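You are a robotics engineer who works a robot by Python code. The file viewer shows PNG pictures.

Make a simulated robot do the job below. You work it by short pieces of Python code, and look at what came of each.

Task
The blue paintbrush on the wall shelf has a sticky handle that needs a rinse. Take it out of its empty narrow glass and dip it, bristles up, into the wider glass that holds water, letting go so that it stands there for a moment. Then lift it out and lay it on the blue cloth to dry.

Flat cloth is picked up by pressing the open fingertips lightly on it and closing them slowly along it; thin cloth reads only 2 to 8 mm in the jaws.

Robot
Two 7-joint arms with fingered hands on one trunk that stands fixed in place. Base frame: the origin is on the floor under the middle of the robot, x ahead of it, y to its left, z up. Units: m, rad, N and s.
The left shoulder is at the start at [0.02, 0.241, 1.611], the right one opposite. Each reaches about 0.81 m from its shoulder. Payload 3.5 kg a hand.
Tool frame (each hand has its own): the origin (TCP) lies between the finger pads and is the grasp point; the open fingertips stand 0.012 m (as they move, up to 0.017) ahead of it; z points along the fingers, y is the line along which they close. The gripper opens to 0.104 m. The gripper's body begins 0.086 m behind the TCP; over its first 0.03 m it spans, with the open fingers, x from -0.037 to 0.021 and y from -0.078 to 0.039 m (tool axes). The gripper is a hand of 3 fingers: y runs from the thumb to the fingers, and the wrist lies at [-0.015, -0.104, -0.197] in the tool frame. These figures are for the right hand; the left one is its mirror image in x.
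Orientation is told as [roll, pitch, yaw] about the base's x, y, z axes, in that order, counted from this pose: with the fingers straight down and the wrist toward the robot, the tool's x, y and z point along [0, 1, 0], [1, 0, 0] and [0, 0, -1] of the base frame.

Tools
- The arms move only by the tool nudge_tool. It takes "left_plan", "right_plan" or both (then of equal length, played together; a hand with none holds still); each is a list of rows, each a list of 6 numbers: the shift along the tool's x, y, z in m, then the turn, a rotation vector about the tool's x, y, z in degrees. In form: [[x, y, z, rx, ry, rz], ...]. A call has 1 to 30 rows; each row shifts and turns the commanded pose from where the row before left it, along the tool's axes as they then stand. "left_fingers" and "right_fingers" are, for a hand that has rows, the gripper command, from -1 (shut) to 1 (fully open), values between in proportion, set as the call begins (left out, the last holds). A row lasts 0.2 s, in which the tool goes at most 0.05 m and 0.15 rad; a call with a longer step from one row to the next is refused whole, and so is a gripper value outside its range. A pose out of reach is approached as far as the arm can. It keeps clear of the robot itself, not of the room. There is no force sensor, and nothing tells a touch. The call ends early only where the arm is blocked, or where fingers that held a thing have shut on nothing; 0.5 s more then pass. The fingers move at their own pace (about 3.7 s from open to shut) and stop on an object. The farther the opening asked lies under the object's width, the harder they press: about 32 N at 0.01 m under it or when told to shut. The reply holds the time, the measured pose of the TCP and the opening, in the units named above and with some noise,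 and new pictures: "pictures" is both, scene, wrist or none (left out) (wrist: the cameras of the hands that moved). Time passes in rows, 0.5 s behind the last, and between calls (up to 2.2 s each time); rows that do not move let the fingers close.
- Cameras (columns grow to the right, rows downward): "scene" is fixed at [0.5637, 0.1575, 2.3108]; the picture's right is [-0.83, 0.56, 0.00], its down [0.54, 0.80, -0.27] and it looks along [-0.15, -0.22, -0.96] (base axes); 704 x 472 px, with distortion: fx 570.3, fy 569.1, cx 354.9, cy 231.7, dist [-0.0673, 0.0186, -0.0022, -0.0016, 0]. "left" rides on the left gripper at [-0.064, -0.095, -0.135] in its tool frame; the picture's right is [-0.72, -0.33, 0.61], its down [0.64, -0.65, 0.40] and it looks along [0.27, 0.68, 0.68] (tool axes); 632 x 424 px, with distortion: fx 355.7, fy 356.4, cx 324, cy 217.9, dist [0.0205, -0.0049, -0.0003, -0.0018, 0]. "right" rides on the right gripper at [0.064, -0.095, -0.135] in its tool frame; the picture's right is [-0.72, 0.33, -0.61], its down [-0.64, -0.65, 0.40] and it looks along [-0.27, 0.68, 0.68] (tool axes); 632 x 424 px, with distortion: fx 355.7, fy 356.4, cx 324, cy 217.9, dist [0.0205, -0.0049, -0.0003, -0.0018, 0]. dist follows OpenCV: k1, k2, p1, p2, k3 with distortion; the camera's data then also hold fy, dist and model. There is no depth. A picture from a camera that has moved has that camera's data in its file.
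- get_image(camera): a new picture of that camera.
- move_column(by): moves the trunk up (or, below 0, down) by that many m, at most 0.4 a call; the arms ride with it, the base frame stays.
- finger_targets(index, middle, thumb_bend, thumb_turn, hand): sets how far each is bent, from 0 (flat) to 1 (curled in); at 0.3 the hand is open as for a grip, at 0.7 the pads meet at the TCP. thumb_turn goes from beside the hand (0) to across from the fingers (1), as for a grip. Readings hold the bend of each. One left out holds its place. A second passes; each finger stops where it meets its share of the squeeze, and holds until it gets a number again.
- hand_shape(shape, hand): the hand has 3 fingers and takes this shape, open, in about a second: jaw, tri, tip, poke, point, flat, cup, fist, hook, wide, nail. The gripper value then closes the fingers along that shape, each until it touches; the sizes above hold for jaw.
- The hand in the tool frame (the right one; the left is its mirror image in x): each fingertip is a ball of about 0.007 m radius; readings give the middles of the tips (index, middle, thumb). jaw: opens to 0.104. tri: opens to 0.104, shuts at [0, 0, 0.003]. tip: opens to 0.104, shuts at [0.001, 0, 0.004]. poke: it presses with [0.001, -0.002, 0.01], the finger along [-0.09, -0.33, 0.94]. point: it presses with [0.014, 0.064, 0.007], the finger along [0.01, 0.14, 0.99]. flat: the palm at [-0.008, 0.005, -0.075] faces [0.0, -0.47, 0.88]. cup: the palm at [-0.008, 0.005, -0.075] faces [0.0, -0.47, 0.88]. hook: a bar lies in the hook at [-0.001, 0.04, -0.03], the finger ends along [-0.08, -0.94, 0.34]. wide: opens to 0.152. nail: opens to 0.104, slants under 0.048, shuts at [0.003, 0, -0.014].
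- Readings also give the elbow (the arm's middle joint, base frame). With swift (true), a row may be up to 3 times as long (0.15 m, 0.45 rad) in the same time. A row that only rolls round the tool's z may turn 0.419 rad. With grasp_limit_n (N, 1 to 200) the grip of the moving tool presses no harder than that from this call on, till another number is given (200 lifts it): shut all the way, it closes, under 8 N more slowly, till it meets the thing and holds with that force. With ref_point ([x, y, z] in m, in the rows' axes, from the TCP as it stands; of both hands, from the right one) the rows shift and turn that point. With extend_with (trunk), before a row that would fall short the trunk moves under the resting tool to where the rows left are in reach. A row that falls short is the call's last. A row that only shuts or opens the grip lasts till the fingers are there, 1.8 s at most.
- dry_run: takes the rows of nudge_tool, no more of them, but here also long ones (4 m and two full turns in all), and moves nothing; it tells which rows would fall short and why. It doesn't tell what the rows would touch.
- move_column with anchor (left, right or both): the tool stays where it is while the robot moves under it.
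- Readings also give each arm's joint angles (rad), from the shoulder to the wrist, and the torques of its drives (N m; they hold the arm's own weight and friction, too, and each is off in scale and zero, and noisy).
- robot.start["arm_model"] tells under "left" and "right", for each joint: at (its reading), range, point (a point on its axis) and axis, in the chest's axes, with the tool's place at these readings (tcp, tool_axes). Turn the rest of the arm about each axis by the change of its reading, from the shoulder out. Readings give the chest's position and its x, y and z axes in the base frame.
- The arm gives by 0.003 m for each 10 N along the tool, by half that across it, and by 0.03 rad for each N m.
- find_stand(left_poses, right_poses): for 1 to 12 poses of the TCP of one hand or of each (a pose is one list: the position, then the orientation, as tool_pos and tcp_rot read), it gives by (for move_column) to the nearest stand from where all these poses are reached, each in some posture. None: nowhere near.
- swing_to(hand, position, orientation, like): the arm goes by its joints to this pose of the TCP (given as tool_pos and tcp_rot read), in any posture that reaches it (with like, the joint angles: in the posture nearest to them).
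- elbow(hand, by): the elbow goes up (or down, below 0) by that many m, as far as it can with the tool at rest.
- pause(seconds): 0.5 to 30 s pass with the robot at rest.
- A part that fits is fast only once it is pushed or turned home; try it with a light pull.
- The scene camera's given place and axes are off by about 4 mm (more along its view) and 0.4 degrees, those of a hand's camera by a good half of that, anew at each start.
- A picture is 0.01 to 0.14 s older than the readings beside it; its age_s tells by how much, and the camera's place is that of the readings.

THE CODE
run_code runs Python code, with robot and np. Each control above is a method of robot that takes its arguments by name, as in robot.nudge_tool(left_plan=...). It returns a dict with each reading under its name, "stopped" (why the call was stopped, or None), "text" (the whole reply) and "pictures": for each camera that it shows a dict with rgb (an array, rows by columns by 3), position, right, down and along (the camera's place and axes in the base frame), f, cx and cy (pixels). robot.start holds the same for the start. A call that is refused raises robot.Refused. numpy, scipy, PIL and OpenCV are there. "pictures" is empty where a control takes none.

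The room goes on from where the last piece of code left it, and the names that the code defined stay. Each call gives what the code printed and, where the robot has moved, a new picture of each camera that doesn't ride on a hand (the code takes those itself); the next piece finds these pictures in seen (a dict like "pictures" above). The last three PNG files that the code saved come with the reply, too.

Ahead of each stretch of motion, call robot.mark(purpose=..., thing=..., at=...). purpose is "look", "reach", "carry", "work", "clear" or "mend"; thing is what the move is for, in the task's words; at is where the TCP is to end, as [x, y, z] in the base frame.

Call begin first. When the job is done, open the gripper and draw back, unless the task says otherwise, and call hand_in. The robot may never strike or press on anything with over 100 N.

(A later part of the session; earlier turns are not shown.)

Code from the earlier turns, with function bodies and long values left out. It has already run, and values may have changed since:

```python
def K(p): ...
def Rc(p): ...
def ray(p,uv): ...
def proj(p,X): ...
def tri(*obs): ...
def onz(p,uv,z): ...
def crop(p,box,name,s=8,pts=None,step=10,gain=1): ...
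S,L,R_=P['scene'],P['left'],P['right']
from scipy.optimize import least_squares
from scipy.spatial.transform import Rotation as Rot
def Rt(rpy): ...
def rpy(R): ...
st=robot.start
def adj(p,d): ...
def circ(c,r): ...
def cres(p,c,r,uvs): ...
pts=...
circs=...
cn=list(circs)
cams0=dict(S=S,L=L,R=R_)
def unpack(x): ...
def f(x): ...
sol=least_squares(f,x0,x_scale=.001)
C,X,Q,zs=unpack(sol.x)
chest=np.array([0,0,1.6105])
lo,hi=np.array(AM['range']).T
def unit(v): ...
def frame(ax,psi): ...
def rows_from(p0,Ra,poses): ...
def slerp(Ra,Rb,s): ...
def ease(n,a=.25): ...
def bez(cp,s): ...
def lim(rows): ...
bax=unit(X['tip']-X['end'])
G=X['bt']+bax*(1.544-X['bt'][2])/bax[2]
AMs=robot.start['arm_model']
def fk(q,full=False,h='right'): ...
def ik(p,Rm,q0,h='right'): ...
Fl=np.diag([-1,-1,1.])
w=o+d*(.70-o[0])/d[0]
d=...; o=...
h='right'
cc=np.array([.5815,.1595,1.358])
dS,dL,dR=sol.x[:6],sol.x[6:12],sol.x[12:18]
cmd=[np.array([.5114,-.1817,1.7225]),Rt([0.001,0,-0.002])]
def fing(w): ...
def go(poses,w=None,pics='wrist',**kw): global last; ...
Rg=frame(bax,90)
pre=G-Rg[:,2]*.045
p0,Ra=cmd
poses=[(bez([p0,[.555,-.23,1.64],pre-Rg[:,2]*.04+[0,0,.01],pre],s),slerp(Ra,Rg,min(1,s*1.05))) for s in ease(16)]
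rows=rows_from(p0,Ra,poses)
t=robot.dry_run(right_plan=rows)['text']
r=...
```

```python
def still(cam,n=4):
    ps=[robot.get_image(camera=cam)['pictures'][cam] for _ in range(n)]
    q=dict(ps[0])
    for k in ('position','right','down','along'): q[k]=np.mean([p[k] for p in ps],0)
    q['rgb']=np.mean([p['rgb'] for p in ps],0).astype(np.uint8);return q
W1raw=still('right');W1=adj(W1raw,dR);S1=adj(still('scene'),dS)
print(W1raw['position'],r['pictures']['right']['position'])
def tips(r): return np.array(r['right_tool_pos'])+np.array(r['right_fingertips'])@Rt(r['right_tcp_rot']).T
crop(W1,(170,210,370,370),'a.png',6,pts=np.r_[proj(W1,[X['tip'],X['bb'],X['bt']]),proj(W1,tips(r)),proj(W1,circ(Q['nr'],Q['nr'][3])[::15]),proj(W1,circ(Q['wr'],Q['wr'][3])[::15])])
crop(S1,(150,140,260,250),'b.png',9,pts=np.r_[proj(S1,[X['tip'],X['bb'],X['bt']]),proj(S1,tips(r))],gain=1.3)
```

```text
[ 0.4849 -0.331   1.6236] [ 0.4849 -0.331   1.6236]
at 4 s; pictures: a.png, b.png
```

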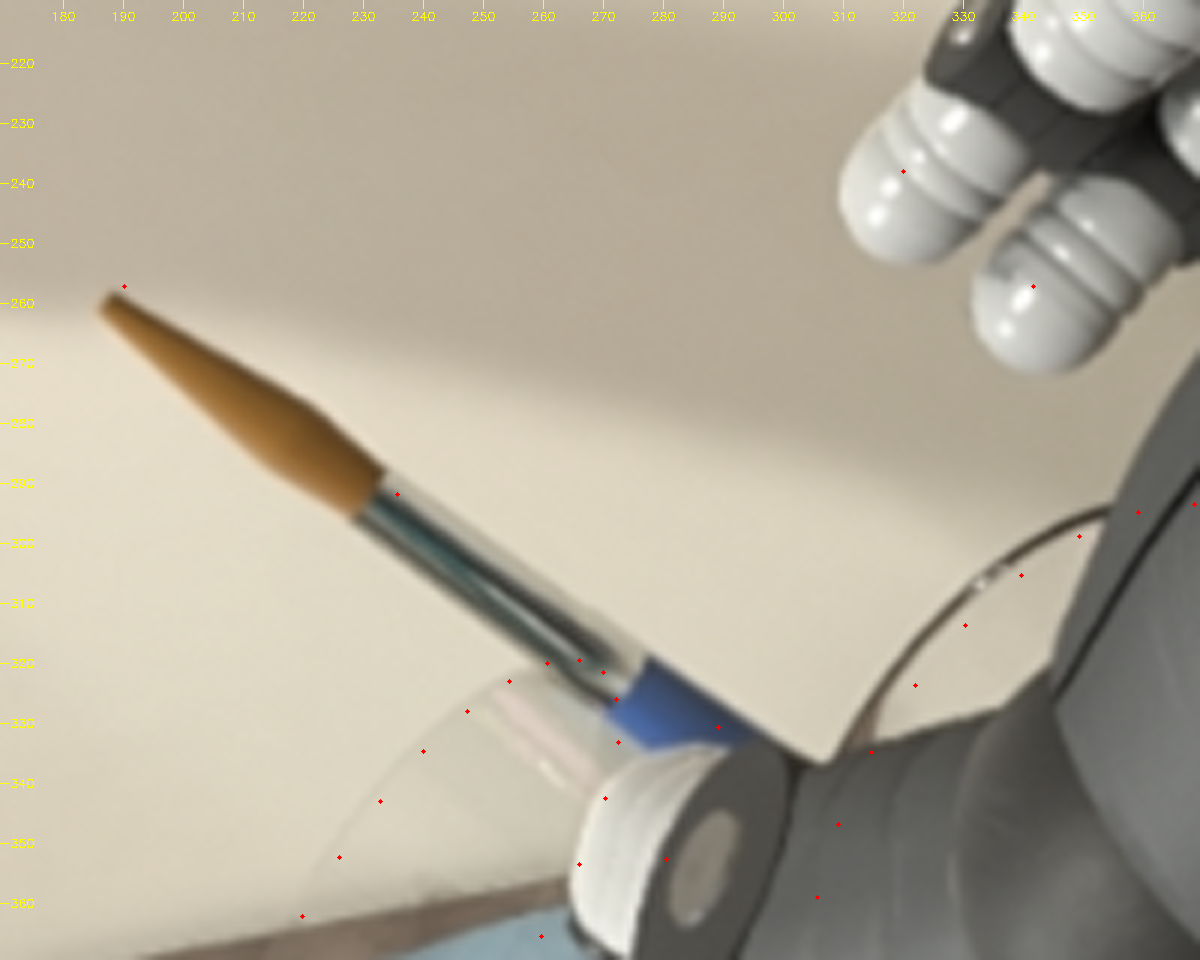

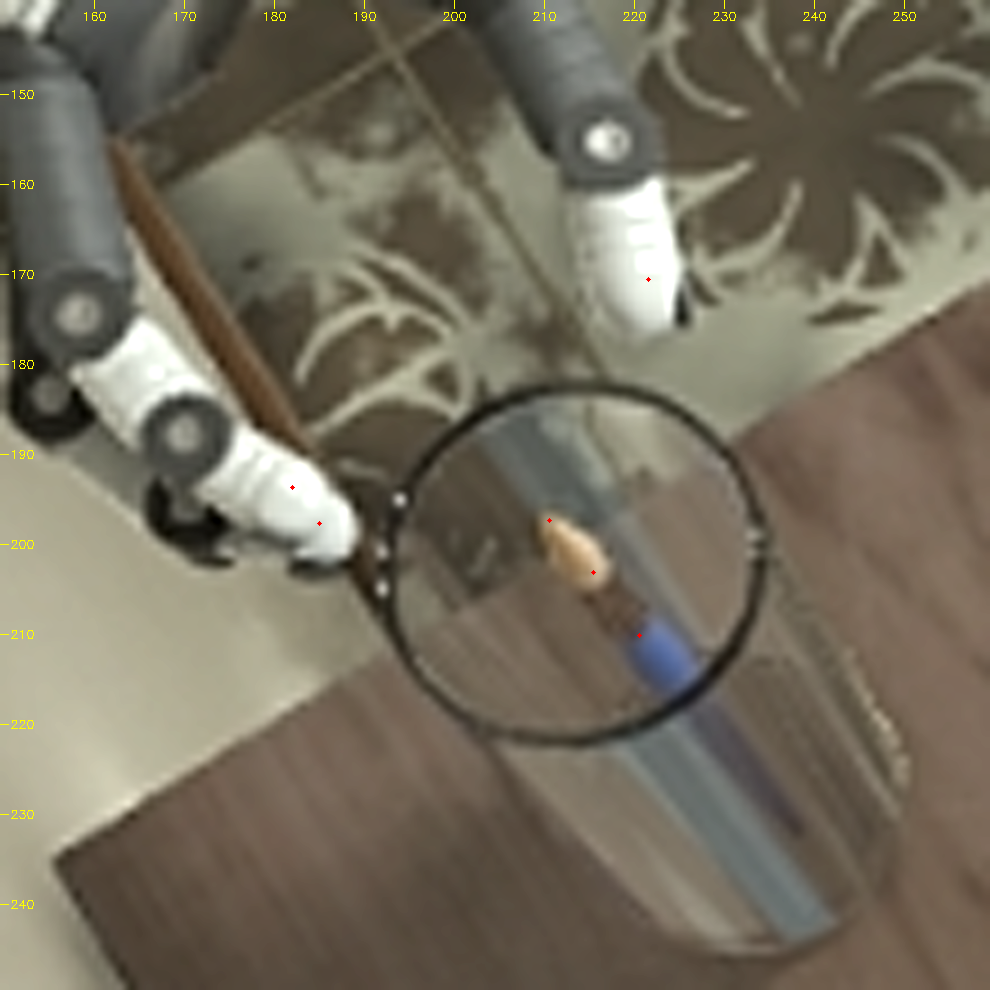

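```python
pts['tip']['W']=(187,260);pts['bb']['W']=(231.5,292.3);pts['bt']['W']=(274.5,324)
pts['bt']['S']=(220.3,209);pts['bt']['R']=(199,275)
circs['nr']['W']=[(354,294.5),(334,306),(320,320),(312,332)]
circs['wr']['W']=[(256,321.5),(235,338),(222,355),(206,396)]
pts['c4']=dict(L=(396,284),W=(231.5,370.5))
pn=list(pts)
cams0['W']=W1raw
T1=cmd[0]+[0,-.0004,.0004]+np.array([[.0063,.0323,.0036],[-.011,.0325,.0045],[0,-.0324,.0029]])@cmd[1].T
def unpack(x):
    C={k:adj(cams0[k],x[6*i:6*i+6]) for i,k in enumerate('SLRW')}
    X={k:x[24+3*i:27+3*i] for i,k in enumerate(pn)}; o=24+3*len(pn)
    Q={k:x[o+4*i:o+4*i+4] for i,k in enumerate(cn)}; return C,X,Q,x[-1]
f_old=f
def f2(x):
    C,X,Q,zs=unpack(x)
    return np.r_[f_old(x),(x[18:21]-x[12:15])/.001,(x[21:24]-x[15:18])/.004,(proj(C['W'],T1[:2])-[(321,242),(343,260.5)]).ravel()/1,(proj(C['S'],T1[[0,2]])-[(184,197.3),(220,172)]).ravel()/1,(X['c4'][2]-zs-.002)/.0015]
x0=np.r_[sol.x[:18],sol.x[12:18],np.concatenate([X.get(k,[.678,.261,1.357]) for k in pn]),np.concatenate([Q[k] for k in cn]),zs]
sol2=least_squares(f2,x0,x_scale=.001,loss='soft_l1')
C,X,Q,zs=unpack(sol2.x)
print(sol2.cost,sol2.x[:24].reshape(4,6));print(X);print(Q);print(zs)
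print(np.linalg.norm(X['tip']-X['end']),unit(X['tip']-X['end']),unit(X['tip']-X['bt']))
dist=(X['bt']-C['W']['position'])@C['W']['along'];print('dia',12.5*dist/356, 10*((X['bb']-C['W']['position'])@C['W']['along'])/356)
W1=C['W']
crop(W1,(180,290,520,424),'a.png',4,pts=np.r_[proj(W1,[X['tip']+(X['end']-X['tip'])*s for s in np.linspace(0,1,20)]),proj(W1,circ(Q['nr'],Q['nr'][3])[::15]),proj(W1,circ(Q['wr'],Q['wr'][3])[::15])],step=20)
```

```text
25.89886780129715 [[ 0.0034  0.001   0.0016 -0.0026 -0.0056 -0.0045]
 [-0.0001  0.     -0.0059 -0.0028  0.0013  0.0027]
 [-0.0007 -0.0005  0.0006 -0.0017 -0.0023  0.0039]
 [-0.001  -0.0012  0.0004 -0.0024 -0.0015  0.0025]]
{'tip': array([ 0.5763, -0.1515,  1.5972]), 'bb': array([ 0.5758, -0.1538,  1.5677]), 'bt': array([ 0.5753, -0.156 ,  1.5365]), 'end': array([ 0.5729, -0.1693,  1.3703]), 'sc': array([ 0.6952, -0.2492,  1.3605]), 'c1': array([0.6803, 0.0613, 1.3625]), 'c2': array([0.4838, 0.0575, 1.3625]), 'c3': array([0.4805, 0.2548, 1.3625]), 'c4': array([0.6759, 0.2582, 1.3621])}
{'nr': array([ 0.5787, -0.182 ,  1.5086,  0.0312]), 'wr': array([ 0.5985, -0.0167,  1.4844,  0.0408]), 'wb': array([ 0.5985, -0.0167,  1.3612,  0.0387]), 'nb': array([ 0.5787, -0.182 ,  1.3607,  0.0293])}
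1.36049627104583
0.22761056329945936 [0.0146 0.0779 0.9969] [0.0154 0.0741 0.9971]
dia 0.007174719839065254 0.0055012757550392
at 4 s; pictures: a.png
```

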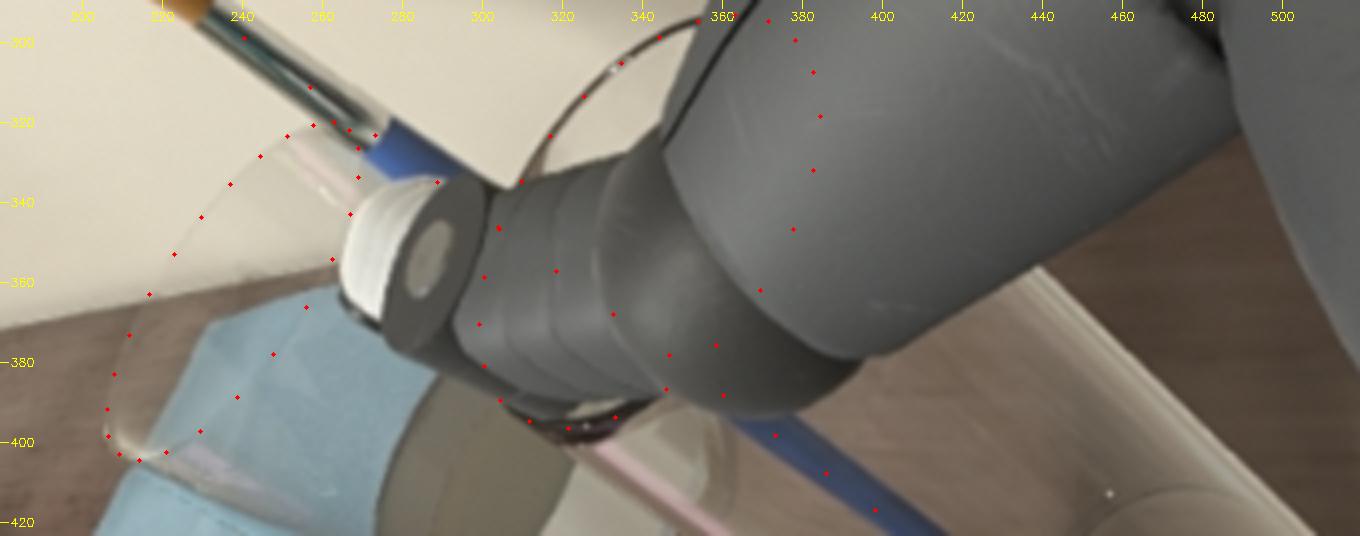

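```python
dS,dL=sol2.x[:6],sol2.x[6:12];dR=(sol2.x[12:18]+sol2.x[18:24])/2
bax=unit(X['tip']-X['end']); G=X['bt']+bax*(1.546-X['bt'][2])/bax[2]
Rg=frame(bax,90);Tg=G-Rg[:,2]*.0025
p0,Ra=cmd
robot.mark(purpose='reach',thing='blue paintbrush',at=[float(v) for v in Tg])
r=go([(p0+(Tg-p0)*s,slerp(Ra,Rg,s)) for s in ease(5)],.028)
W=adj(r['pictures']['right'],dR);S1=adj(still('scene'),dS)
crop(W,(190,200,390,360),'a.png',5,pts=np.r_[proj(W,[X['tip'],X['bb'],X['bt']]),proj(W,tips(r))])
crop(S1,(170,160,270,260),'b.png',9,pts=np.r_[proj(S1,[X['tip'],G]),proj(S1,tips(r))],gain=1.1)
```

```text
t 5.2 stopped None cmd [ 0.5755 -0.1578  1.5462] err [-0.0007  0.0001  0.0006] [ 0.0042  0.0003 -0.0001]
t: 5.2
right_tool_pos: [0.5748, -0.1577, 1.5468]
right_tcp_rot: [1.497, 0.015, 0.0]
right_gripper_width: 0.0271
right_shape: jaw
right_bend: [0.6, 0.59, 0.6, 1.0]
right_fingertips: [[0.0061, 0.0204, 0.0038], [-0.0117, 0.021, 0.0037], [0.0, -0.021, 0.0026]]
right_joint angles: [1.038, 0.871, -0.953, 1.468, -0.78, 0.506, -2.731]
right_joint torques: [12.83, 3.56, 6.63, 1.94, 0.21, -0.43, -0.02]
right_elbow: [0.2103, -0.4547, 1.5187]
right joints allow a turn about the tool's z of: [1.745, -0.175]
trunk travel left (down, up): [-0.705, 0.049]
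chest position: [-0.0003, -0.0008, 1.6111]
chest axes: [[1.0, 0.0, -0.0006], [0.0, 1.0, 0.0], [0.0006, 0.0, 1.0]]
at 5 s; pictures: scene, a.png, b.png
```

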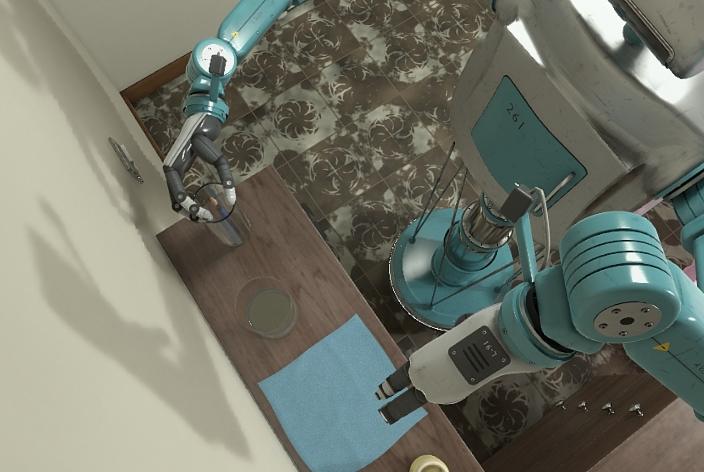

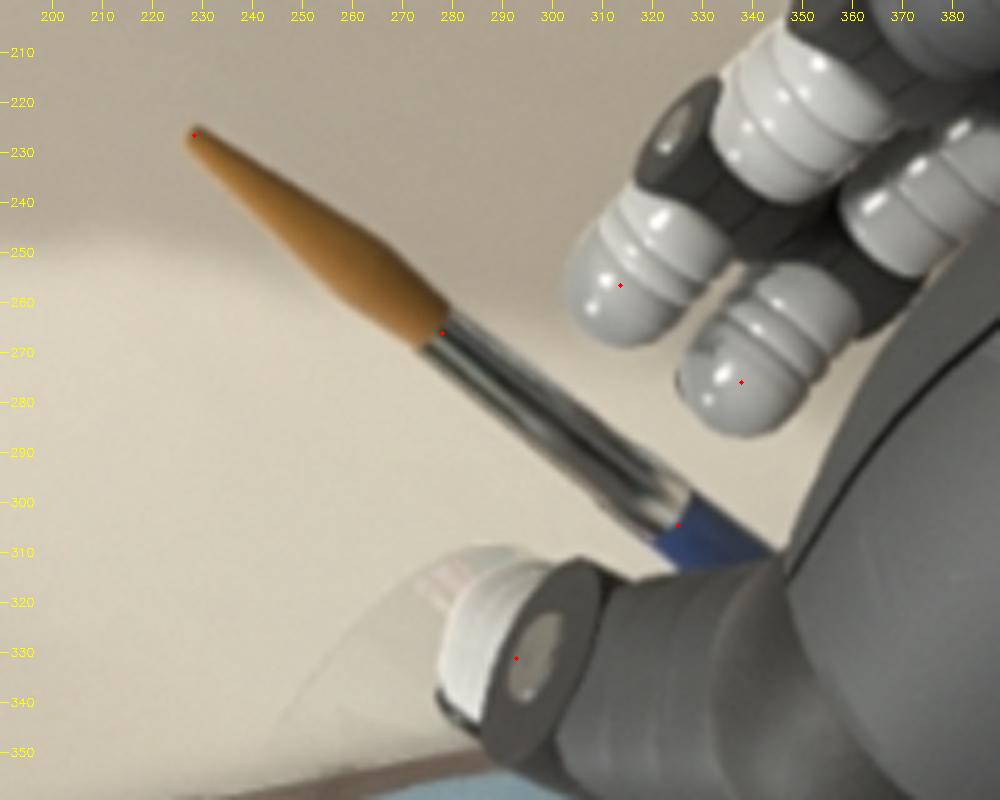

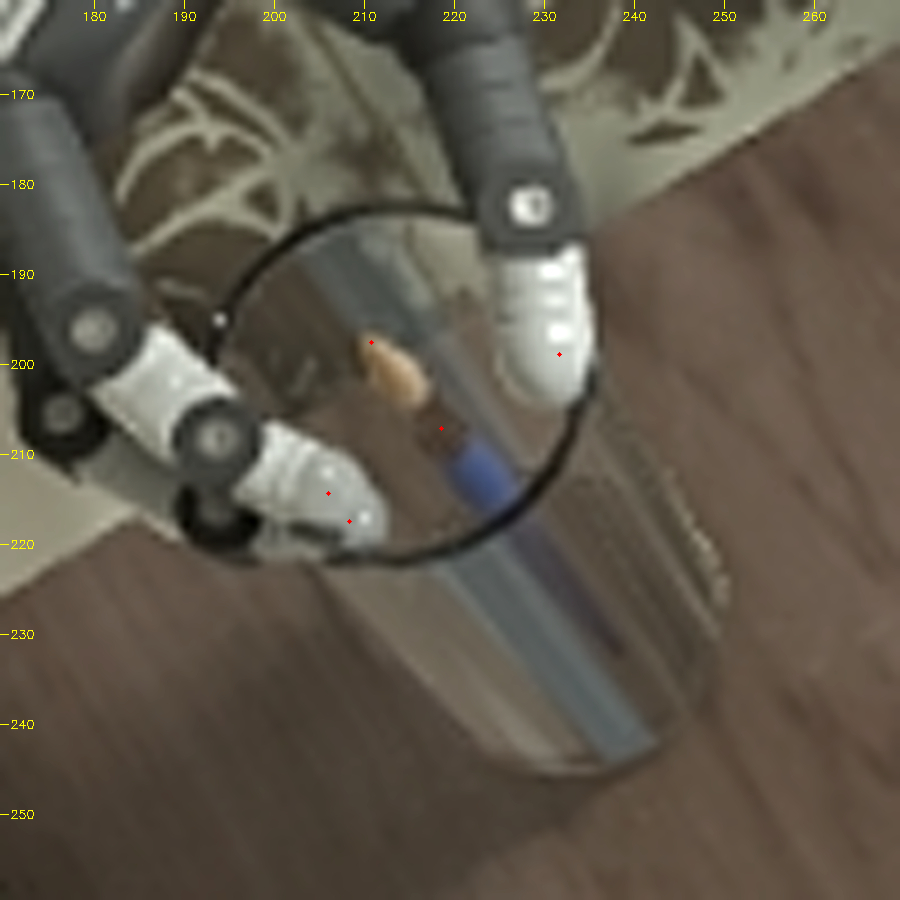

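```python
r=go([(cmd[0],cmd[1])],0,grasp_limit_n=7)
def look(r):
    global W,S1
    W=adj(still('right',2),dR);S1=adj(still('scene',2),dS)
    crop(W,(190,200,390,360),'a.png',5,pts=np.r_[proj(W,[cmd[0]+cmd[1]@B[k] for k in ('tip','bb','bt')]),proj(W,tips(r))])
    u,v=proj(S1,cmd[0])[0].astype(int);v=min(v,412)
    crop(S1,(u-60,v-60,u+60,v+60),'b.png',8,pts=np.r_[proj(S1,[cmd[0]+cmd[1]@B[k] for k in ('tip','end')]),proj(S1,tips(r))],gain=1.1)
B={k:Rg.T@(X[k]-Tg) for k in ('tip','bb','bt','end')};print(B)
look(r)
```

```text
t 6.9 stopped None cmd [ 0.5755 -0.1578  1.5462] err [-0.0006  0.0003  0.0004] [ 0.0042  0.0013 -0.0001]
t: 6.9
right_tool_pos: [0.5749, -0.1575, 1.5466]
right_tcp_rot: [1.497, 0.016, 0.0]
right_gripper_width: 0.0021
right_shape: jaw
right_bend: [0.69, 0.69, 0.68, 1.0]
right_fingertips: [[0.0049, 0.0072, 0.0039], [-0.0117, 0.0079, 0.0032], [0.0011, -0.0104, 0.0029]]
right_joint angles: [1.038, 0.871, -0.955, 1.468, -0.78, 0.506, -2.731]
right_joint torques: [13.07, 4.03, 6.86, 2.09, 0.2, -0.31, 0.07]
right_elbow: [0.2103, -0.4547, 1.5187]
right joints allow a turn about the tool's z of: [1.745, -0.175]
trunk travel left (down, up): [-0.705, 0.049]
chest position: [-0.0003, -0.0008, 1.6111]
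chest axes: [[1.0, 0.0, -0.0006], [0.0, 1.0, 0.0], [0.0006, 0.0, 1.0]]
{'tip': array([0.0513, 0.    , 0.0023]), 'bb': array([0.0218, 0.    , 0.0023]), 'bt': array([-0.0096, -0.    ,  0.0025]), 'end': array([-0.1763,  0.    ,  0.0023])}
at 7 s; pictures: scene, a.png, b.png
```

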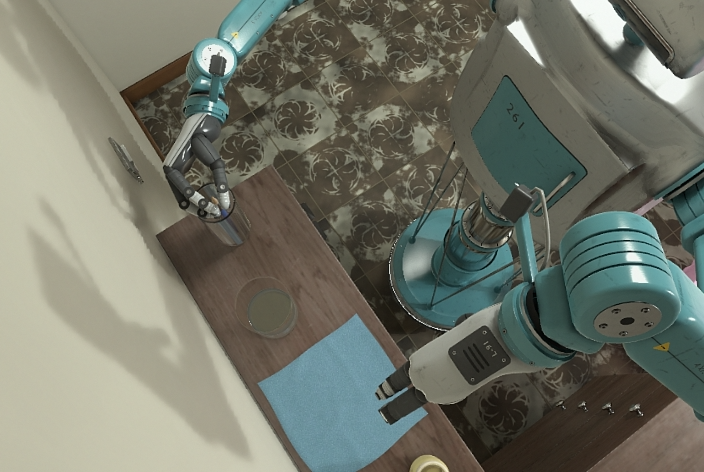

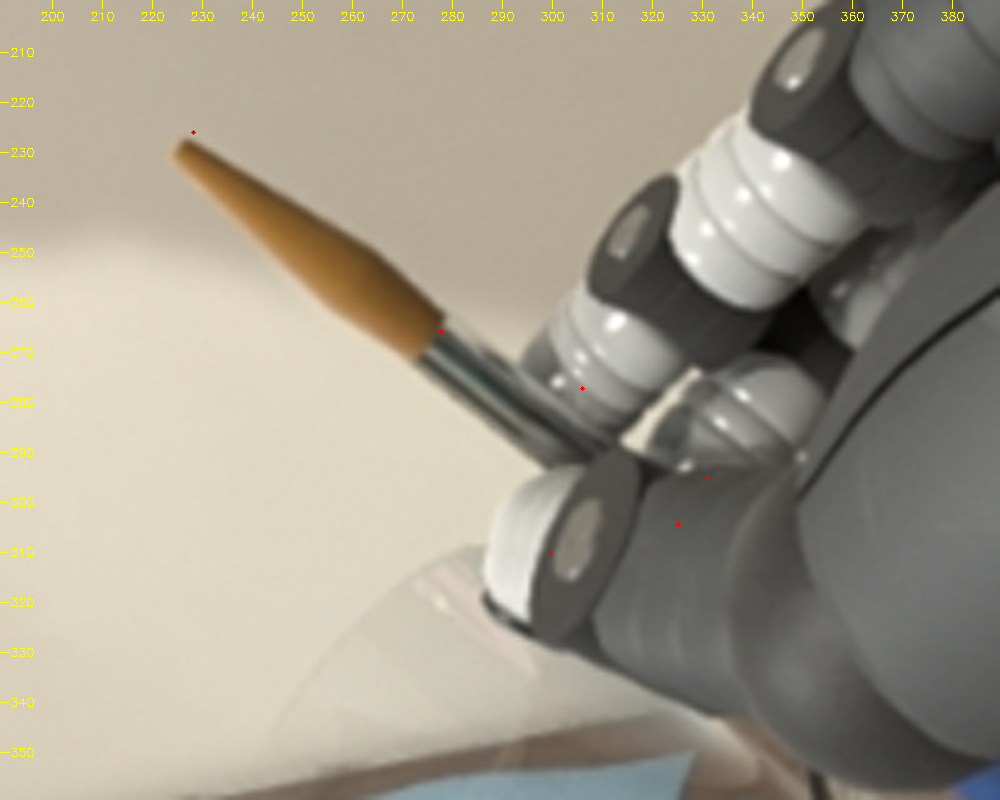

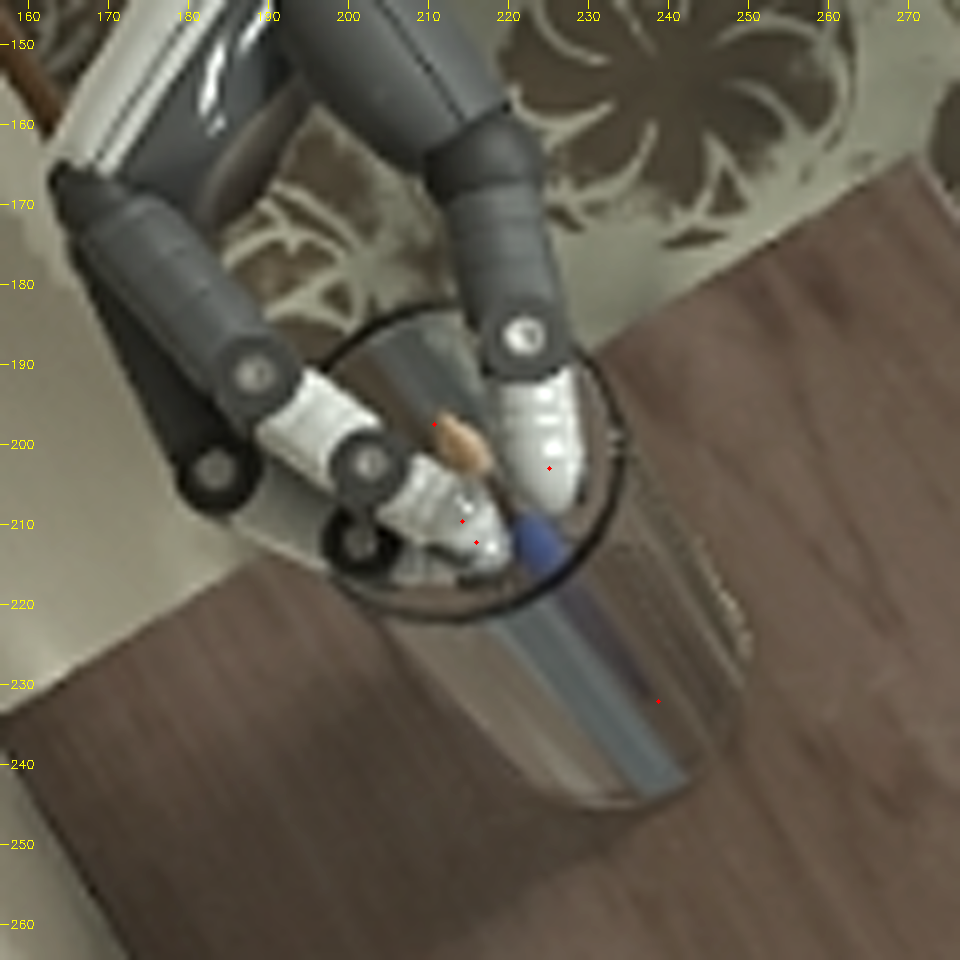

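```python
p0,Ra=cmd;top=p0+[0.002,0,.162]
poses=[(bez([p0,p0+[.002,-.008,.06],top],s),Ra) for s in ease(9)]
t=robot.dry_run(right_plan=rows_from(p0,Ra,poses))['text'];print(t)
assert t.startswith('every')
robot.mark(purpose='carry',thing='blue paintbrush',at=[float(v) for v in top])
r=go(poses)
look(r)
L1=adj(still('left',2),dL);crop(L1,(0,0,632,424),'c.png',2,step=50,pts=proj(L1,[cmd[0]+cmd[1]@B[k] for k in ('tip','end')]))
```

```text
every row is in reach
right fingertips at the last pose, as now bent (base frame): [[0.585, -0.153, 1.714], [0.586, -0.155, 1.697], [0.568, -0.155, 1.708]]
t 9.2 stopped None cmd [ 0.5775 -0.1578  1.7082] err [-0.0011  0.0002  0.0017] [ 0.0042  0.0013 -0.0001]
t: 9.2
right_tool_pos: [0.5764, -0.1576, 1.7099]
right_tcp_rot: [1.497, 0.016, 0.0]
right_gripper_width: 0.0019
right_shape: jaw
right_bend: [0.7, 0.69, 0.68, 1.0]
right_fingertips: [[0.0063, 0.0061, 0.004], [-0.0117, 0.0079, 0.0032], [0.0011, -0.0104, 0.0029]]
right_joint angles: [1.508, 0.881, -1.126, 1.421, -0.897, 0.609, -2.314]
right_joint torques: [13.57, 1.15, 7.2, 0.68, 0.21, -0.62, 0.03]
right_elbow: [0.2306, -0.4603, 1.6111]
right joints allow a turn about the tool's z of: [1.396, -0.524]
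trunk travel left (down, up): [-0.705, 0.049]
chest position: [-0.0001, -0.0009, 1.6116]
chest axes: [[1.0, 0.0, -0.0007], [0.0, 1.0, 0.0], [0.0007, 0.0, 1.0]]
at 9 s; pictures: scene, a.png, b.png, c.png
```

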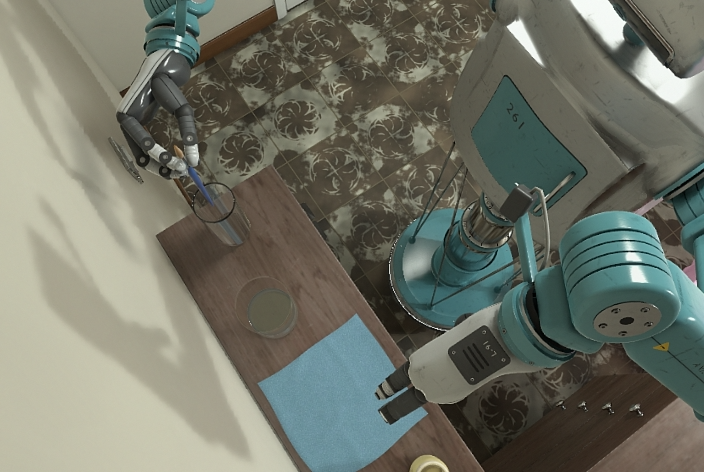

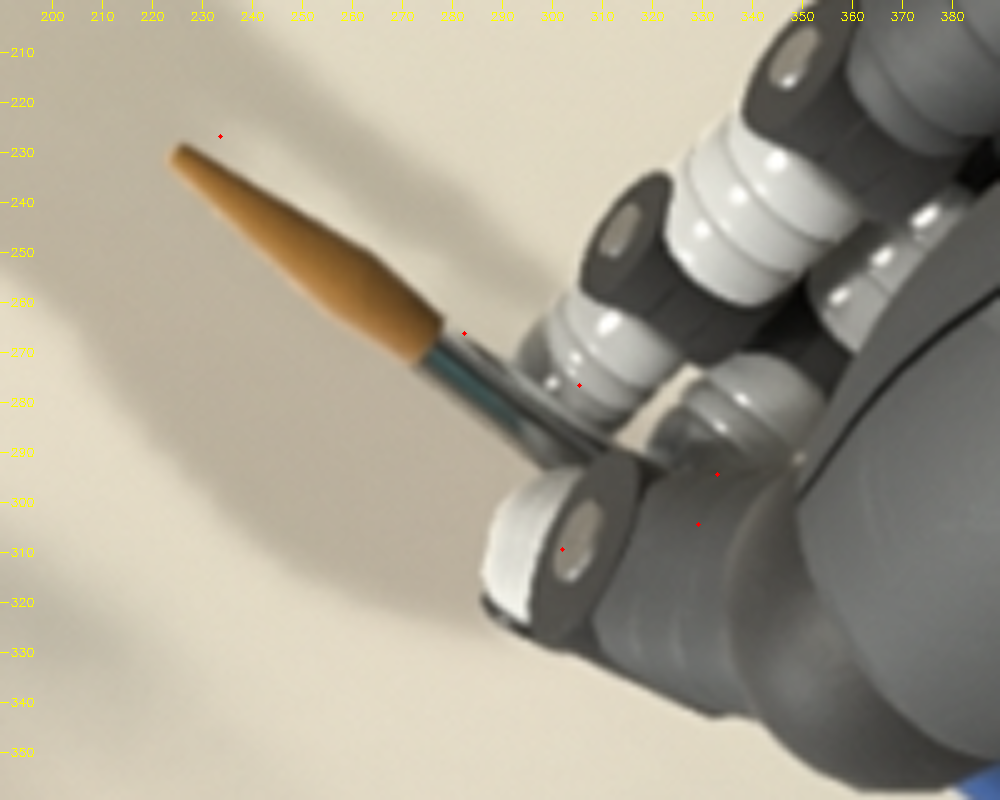

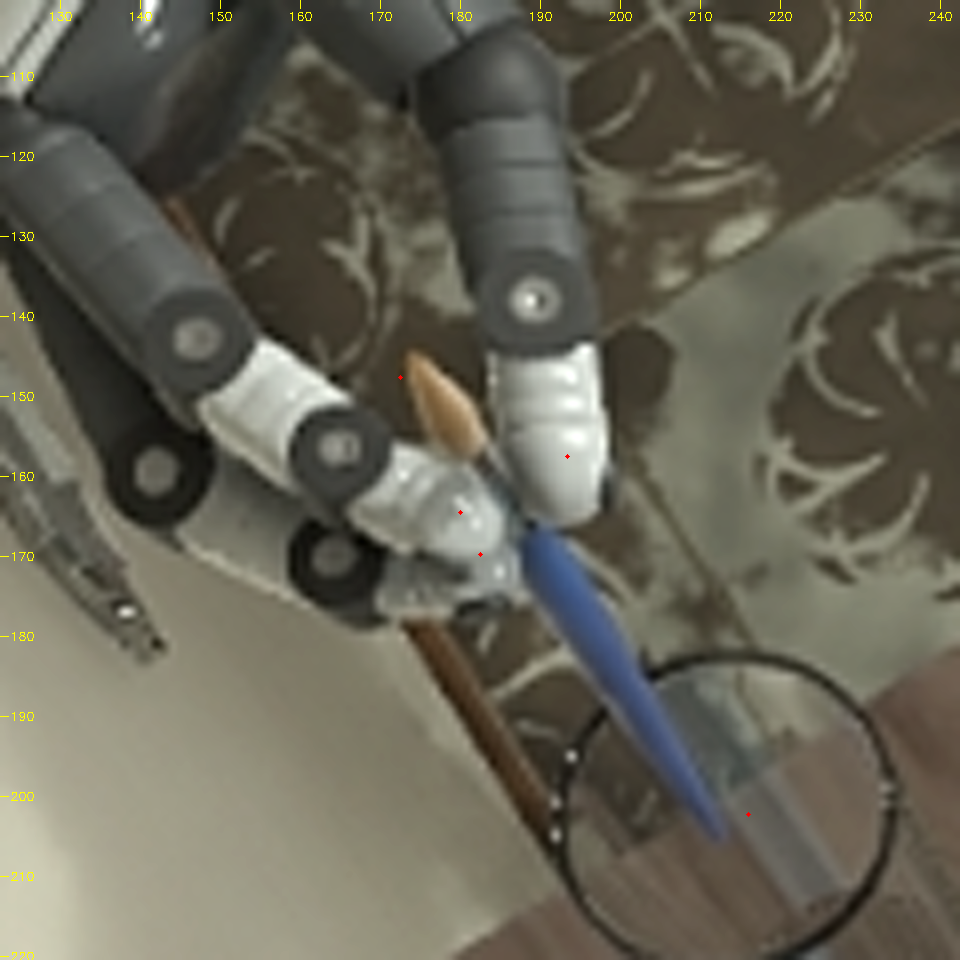

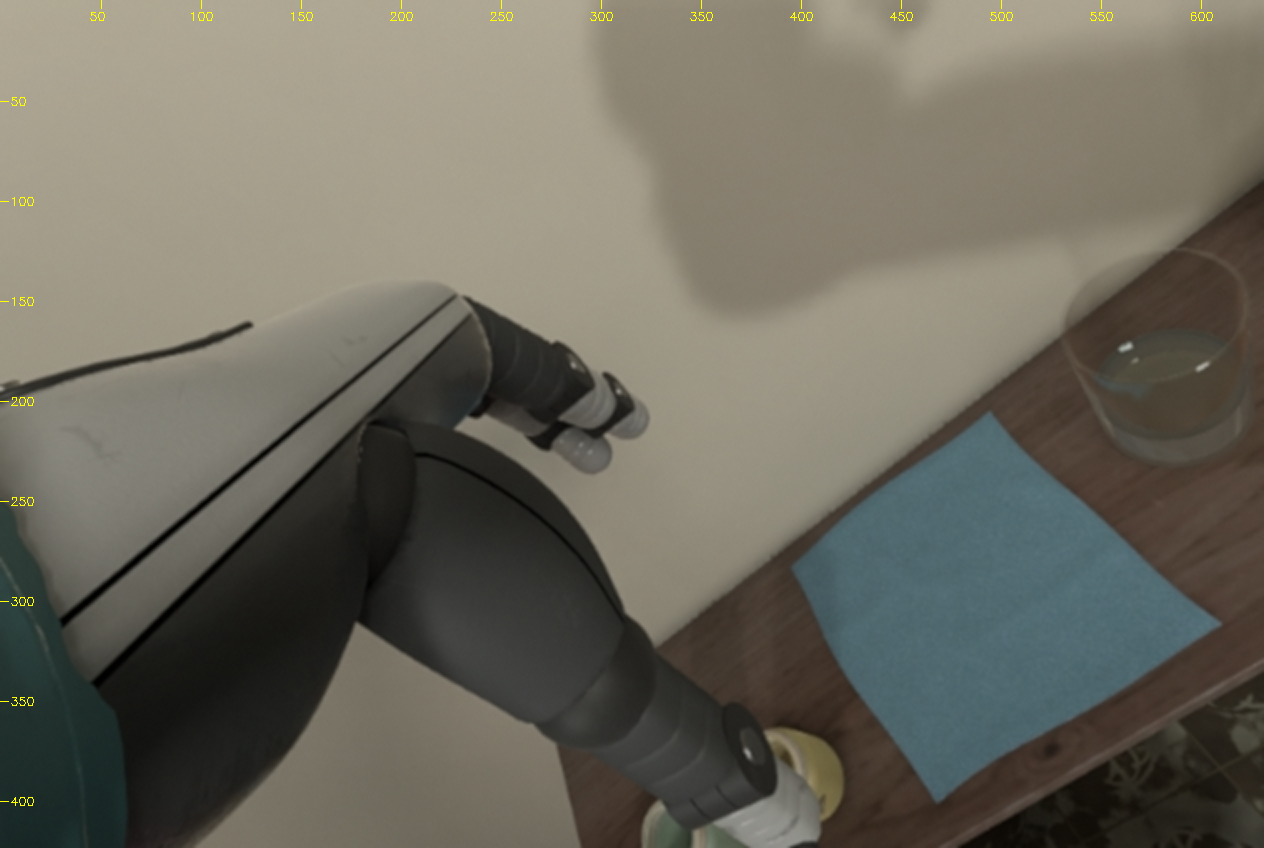

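```python
lev={}
for name,obs in {'water':dict(R=[(60,189.5),(57,251.5),(103,218),(28,201),(30,243)],L=[(590,164),(585,219.5),(550,184),(610,211)],S=[(247,311),(271,287.5),(271,334.5)]),
                 'floor':dict(R=[(60,200),(35,206),(90,210),(97,220)],L=[(590,174.8),(560,187),(575,178)],S=[(250,311),(271,291.5)])}.items():
    s=least_squares(lambda v:np.concatenate([cres(C[c],np.r_[Q['wr'][:2],v[0]],v[1],u) for c,u in obs.items()]),[1.38,.037],x_scale=.001);lev[name]=s.x
print(lev)
E=onz(S1,(212.5,205),1.534);B['end']=cmd[1].T@(E-cmd[0]-[0,0,.001]);B['tip']=np.array([.052,-.003,.002]);print(B)
def pose_for(endp,lean,psi=90):
    a=np.array([0,np.sin(np.radians(lean)),np.cos(np.radians(lean))]);Rm=frame(a,psi)
    b=unit(B['tip']-B['end']);Rm=Rm@Rot.align_vectors([[1,0,0]],[b])[0].as_matrix()
    return np.array(endp)-Rm@B['end'],Rm
wc=Q['wr'][:3]
E1=np.array([wc[0],wc[1]+.006,1.405]);p1,R1=pose_for(E1,12)
p0,Ra=cmd;E0=p0+Ra@B['end']
poses=[]
for s in ease(14):
    Rm=slerp(Ra,R1,s);e=bez([E0,E0+[.01,.08,.008],[wc[0],wc[1]+.02,1.56],[wc[0],wc[1],1.50],E1],s);poses.append((e-Rm@B['end'],Rm));print(e,np.linalg.norm(e[:2]-wc[:2]).round(3))
t=robot.dry_run(right_plan=rows_from(p0,Ra,poses))['text'];print(t,lim(rows_from(p0,Ra,poses)))
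ok=all(((p+Rm@B['end'])[2]>1.503) or np.linalg.norm((p+Rm@B['end'])[:2]-wc[:2])<.02 for p,Rm in poses)
assert t.startswith('every') and ok
robot.mark(purpose='carry',thing='blue paintbrush',at=[float(v) for v in p1+[0,.005,-.03]])
r=go(poses)
look(r)
L1=dict(C['L']);L1['rgb']=still('left',4)['rgb'];crop(L1,(470,10,632,240),'c.png',5,step=20,pts=proj(L1,[cmd[0]+cmd[1]@B[k] for k in ('tip','end')]),gain=1.5)
```

```text
{'water': array([1.4026, 0.038 ]), 'floor': array([1.3756, 0.0379])}
{'tip': array([ 0.052, -0.003,  0.002]), 'bb': array([0.0218, 0.    , 0.0023]), 'bt': array([-0.0096, -0.    ,  0.0025]), 'end': array([-0.1754,  0.0064,  0.0036])}
[ 0.5818 -0.1636  1.5334] 0.148
[ 0.5834 -0.1505  1.5349] 0.135
[ 0.5859 -0.1288  1.5372] 0.113
[ 0.589  -0.1     1.5397] 0.084
[ 0.5917 -0.0742  1.5398] 0.058
[ 0.5939 -0.0527  1.5365] 0.036
[ 0.5956 -0.0361  1.5289] 0.02
[ 0.5969 -0.0243  1.5164] 0.008
[ 0.5977 -0.0171  1.4988] 0.001
[ 0.5982 -0.0136  1.4759] 0.003
[ 0.5984 -0.0122  1.4478] 0.004
[ 0.5985 -0.0116  1.4249] 0.005
[ 0.5985 -0.011   1.4101] 0.006
[ 0.5985 -0.0107  1.405 ] 0.006
every row is in reach
right fingertips at the last pose, as now bent (base frame): [[0.606, 0.029, 1.583], [0.607, 0.025, 1.566], [0.59, 0.026, 1.577]] (np.float64(0.03143482699768353), np.float64(0.013321939451168094))
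t 12.5 stopped None cmd [0.5993 0.0235 1.5772] err [ 0.0015 -0.0009  0.0017] [-0.0024 -0.0002 -0.0002]
t: 12.5
right_tool_pos: [0.6008, 0.0226, 1.5789]
right_tcp_rot: [1.352, 0.04, -0.009]
right_gripper_width: 0.0027
right_shape: jaw
right_bend: [0.7, 0.7, 0.68, 1.0]
right_fingertips: [[0.0063, 0.0061, 0.004], [-0.0097, 0.008, 0.0028], [0.0011, -0.0104, 0.0029]]
right_joint angles: [1.606, 0.529, -1.618, 1.408, -1.358, 0.176, -1.852]
right_joint torques: [15.47, 0.79, 7.48, -0.1, -0.21, -0.97, -0.01]
right_elbow: [0.2944, -0.3672, 1.6163]
right joints allow a turn about the tool's z of: [1.396, -0.175]
trunk travel left (down, up): [-0.705, 0.049]
chest position: [0.0006, -0.0005, 1.6071]
chest axes: [[1.0, 0.0, -0.0008], [0.0, 1.0, 0.0], [0.0008, 0.0, 1.0]]
at 12 s; pictures: scene, a.png, b.png, c.png
```

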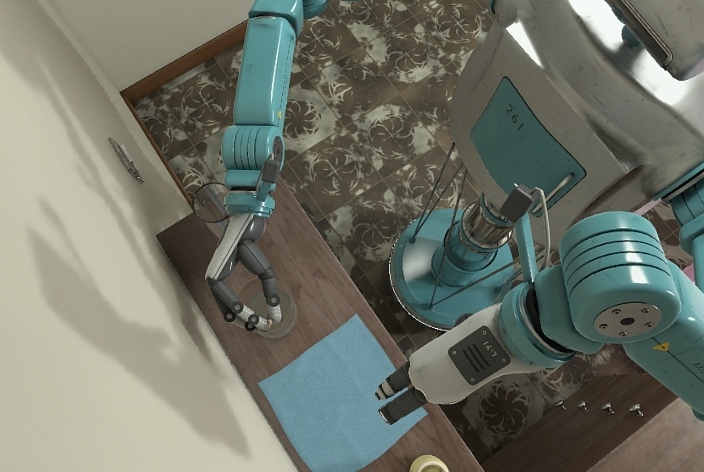

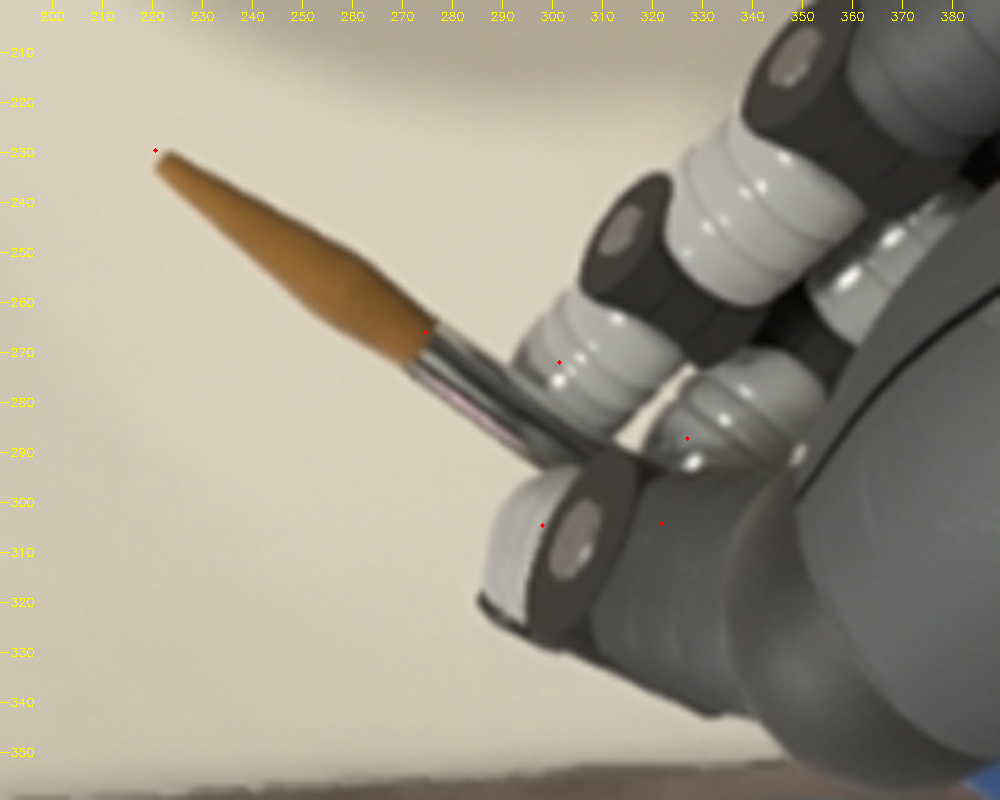

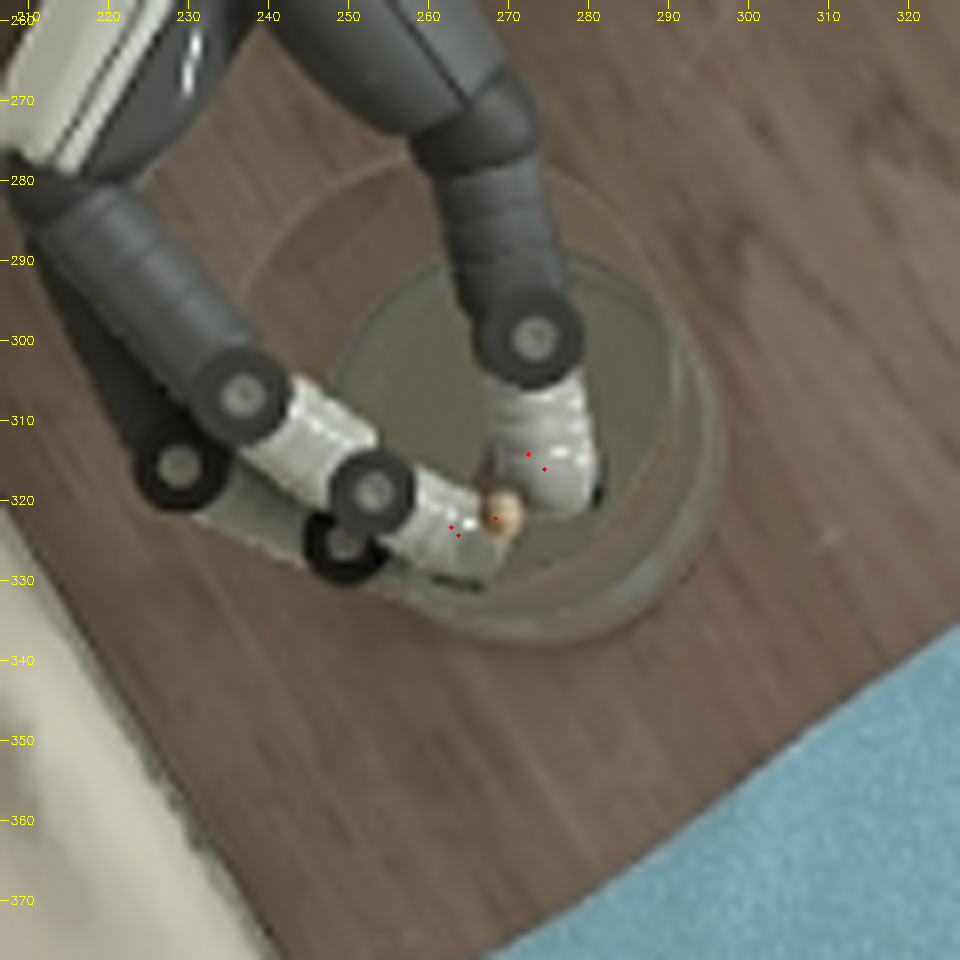

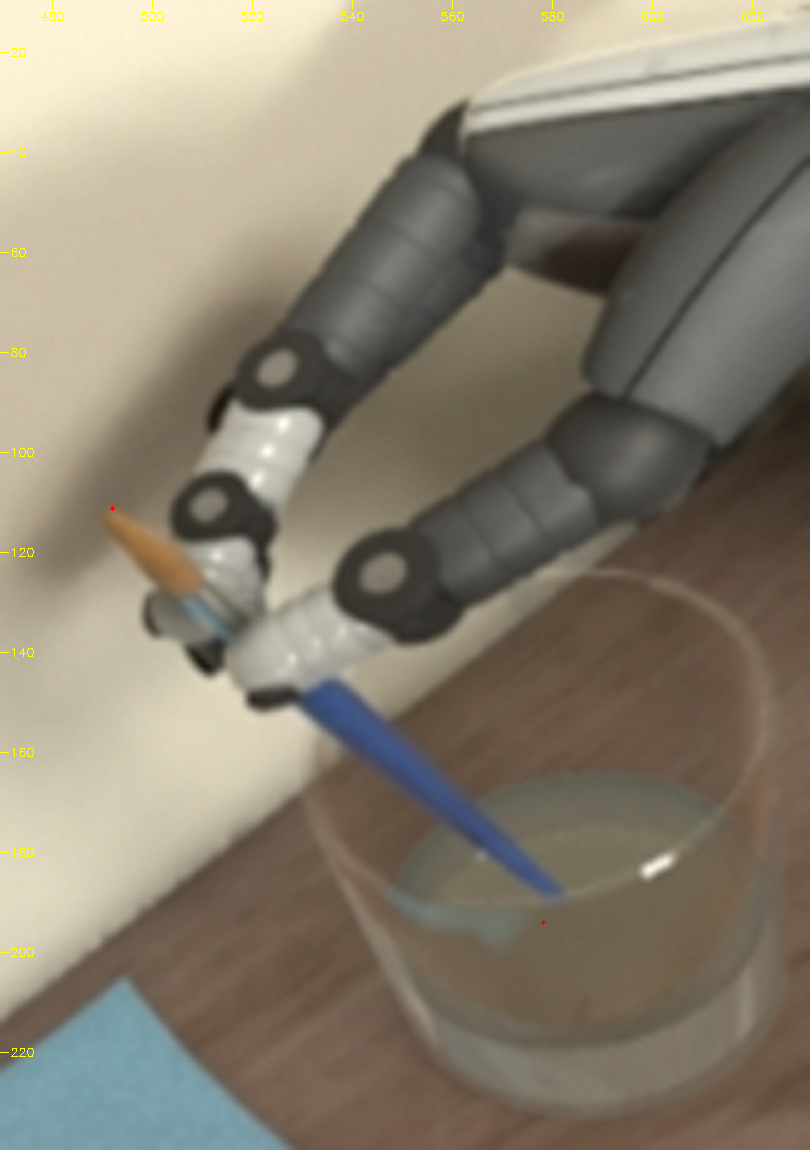

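```python
T,e=tri((S1,(269,322.7)),(L1,(491,112.5)),(W,(222,231.5)));print(T,e)
def end_on_ray(p,uv,T,Ln=.2276):
    o,d=ray(p,uv);b=d@(T-o);return o+d*(b+np.sqrt(b*b-((T-o)@(T-o)-Ln*Ln)))
E=end_on_ray(L1,(581.8,188.7),T);print(E,unit(T-E),proj(S1,E))
def at_rim(T,E): p=E+(T-E)*(wc[2]-E[2])/(T[2]-E[2]);return p,p[:2]-wc[:2],np.linalg.norm(p[:2]-wc[:2])
print(at_rim(T,E))
crop(W,(200,200,632,424),'a.png',3,step=20,pts=np.r_[proj(W,[T+(E-T)*s for s in np.linspace(0,1,20)]),proj(W,circ(wc,Q['wr'][3])[::10])])
print(r['left_tool_pos'],r['left_tcp_rot'])
```

```text
[0.5986 0.0374 1.6266] [0.0004, 0.0005, 0.0003]
[ 0.6008 -0.0178  1.4058] [-0.0095  0.2423  0.9702] [[268.885  311.3878]]
(array([0.6   , 0.0019, 1.4844]), array([0.0015, 0.0186]), np.float64(0.018635972233304012))
[0.4764, 0.1816, 1.7432] [-0.002, 0.0, 0.003]
at 12 s; pictures: a.png
```

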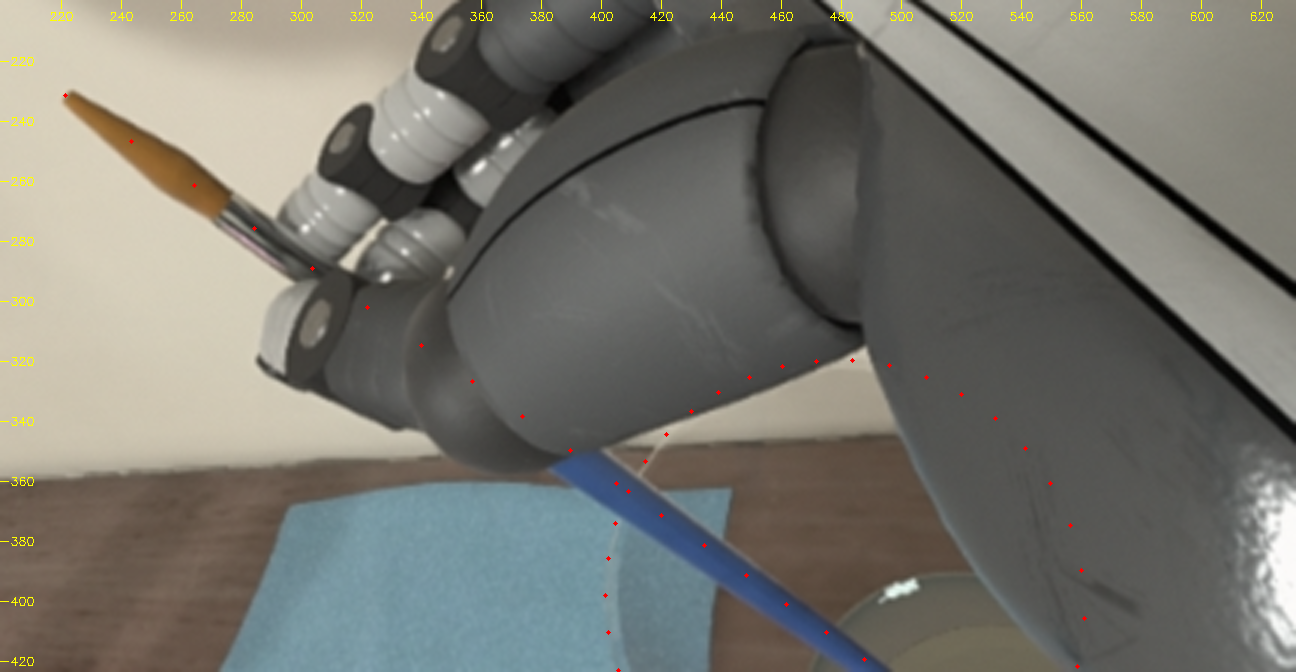

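```python
W2=W
print('c1',tri((C['S'],pts['c1']['S']),(C['L'],pts['c1']['L']),(C['R'],pts['c1']['R']),(W,(443,362.3))))
print('c4',tri((C['L'],pts['c4']['L']),(C['W'],pts['c4']['W']),(W,(295.5,368.3))))
B['tip']=cmd[1].T@(T-cmd[0]);B['end']=cmd[1].T@(E-cmd[0]);print(B)
p0,Ra=cmd;p1=p0+[-.001,.008,-.0295]
robot.mark(purpose='carry',thing='blue paintbrush',at=[float(v) for v in p1])
r=go([(p0+(p1-p0)*s,Ra) for s in [.25,.55,.8,.94,1]])
look(r)
L1=dict(C['L']);L1['rgb']=still('left',4)['rgb'];crop(L1,(470,90,632,240),'c.png',6,step=10,pts=proj(L1,[cmd[0]+cmd[1]@B[k] for k in ('tip','end')]),gain=1.5)
```

```text
c1 (array([0.6806, 0.0613, 1.3612]), [0.0007, 0.0008, 0.0006, 0.0006])
c4 (array([0.676 , 0.2585, 1.3618]), [0.0005, 0.0005, 0.0])
{'tip': array([ 0.0512, -0.0028,  0.003 ]), 'bb': array([0.0218, 0.    , 0.0023]), 'bt': array([-0.0096, -0.    ,  0.0025]), 'end': array([-0.176 ,  0.0087, -0.0035])}
t 13.7 stopped None cmd [0.5983 0.0315 1.5477] err [ 0.0005 -0.0001  0.0009] [-0.0024 -0.0002 -0.0002]
t: 13.7
right_tool_pos: [0.5988, 0.0314, 1.5486]
right_tcp_rot: [1.352, 0.04, -0.009]
right_gripper_width: 0.0027
right_shape: jaw
right_bend: [0.7, 0.7, 0.68, 1.0]
right_fingertips: [[0.0063, 0.0061, 0.004], [-0.0097, 0.008, 0.0028], [0.0011, -0.0104, 0.0029]]
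right_joint angles: [1.578, 0.508, -1.67, 1.403, -1.405, 0.103, -1.815]
right_joint torques: [15.48, 0.01, 6.75, -0.01, -0.16, -0.98, 0.07]
right_elbow: [0.299, -0.3599, 1.6052]
right joints allow a turn about the tool's z of: [1.396, 0.0]
trunk travel left (down, up): [-0.705, 0.049]
chest position: [0.0007, -0.0005, 1.6071]
chest axes: [[1.0, 0.0, -0.0008], [0.0, 1.0, 0.0], [0.0008, 0.0, 1.0]]
at 14 s; pictures: scene, a.png, b.png, c.png
```

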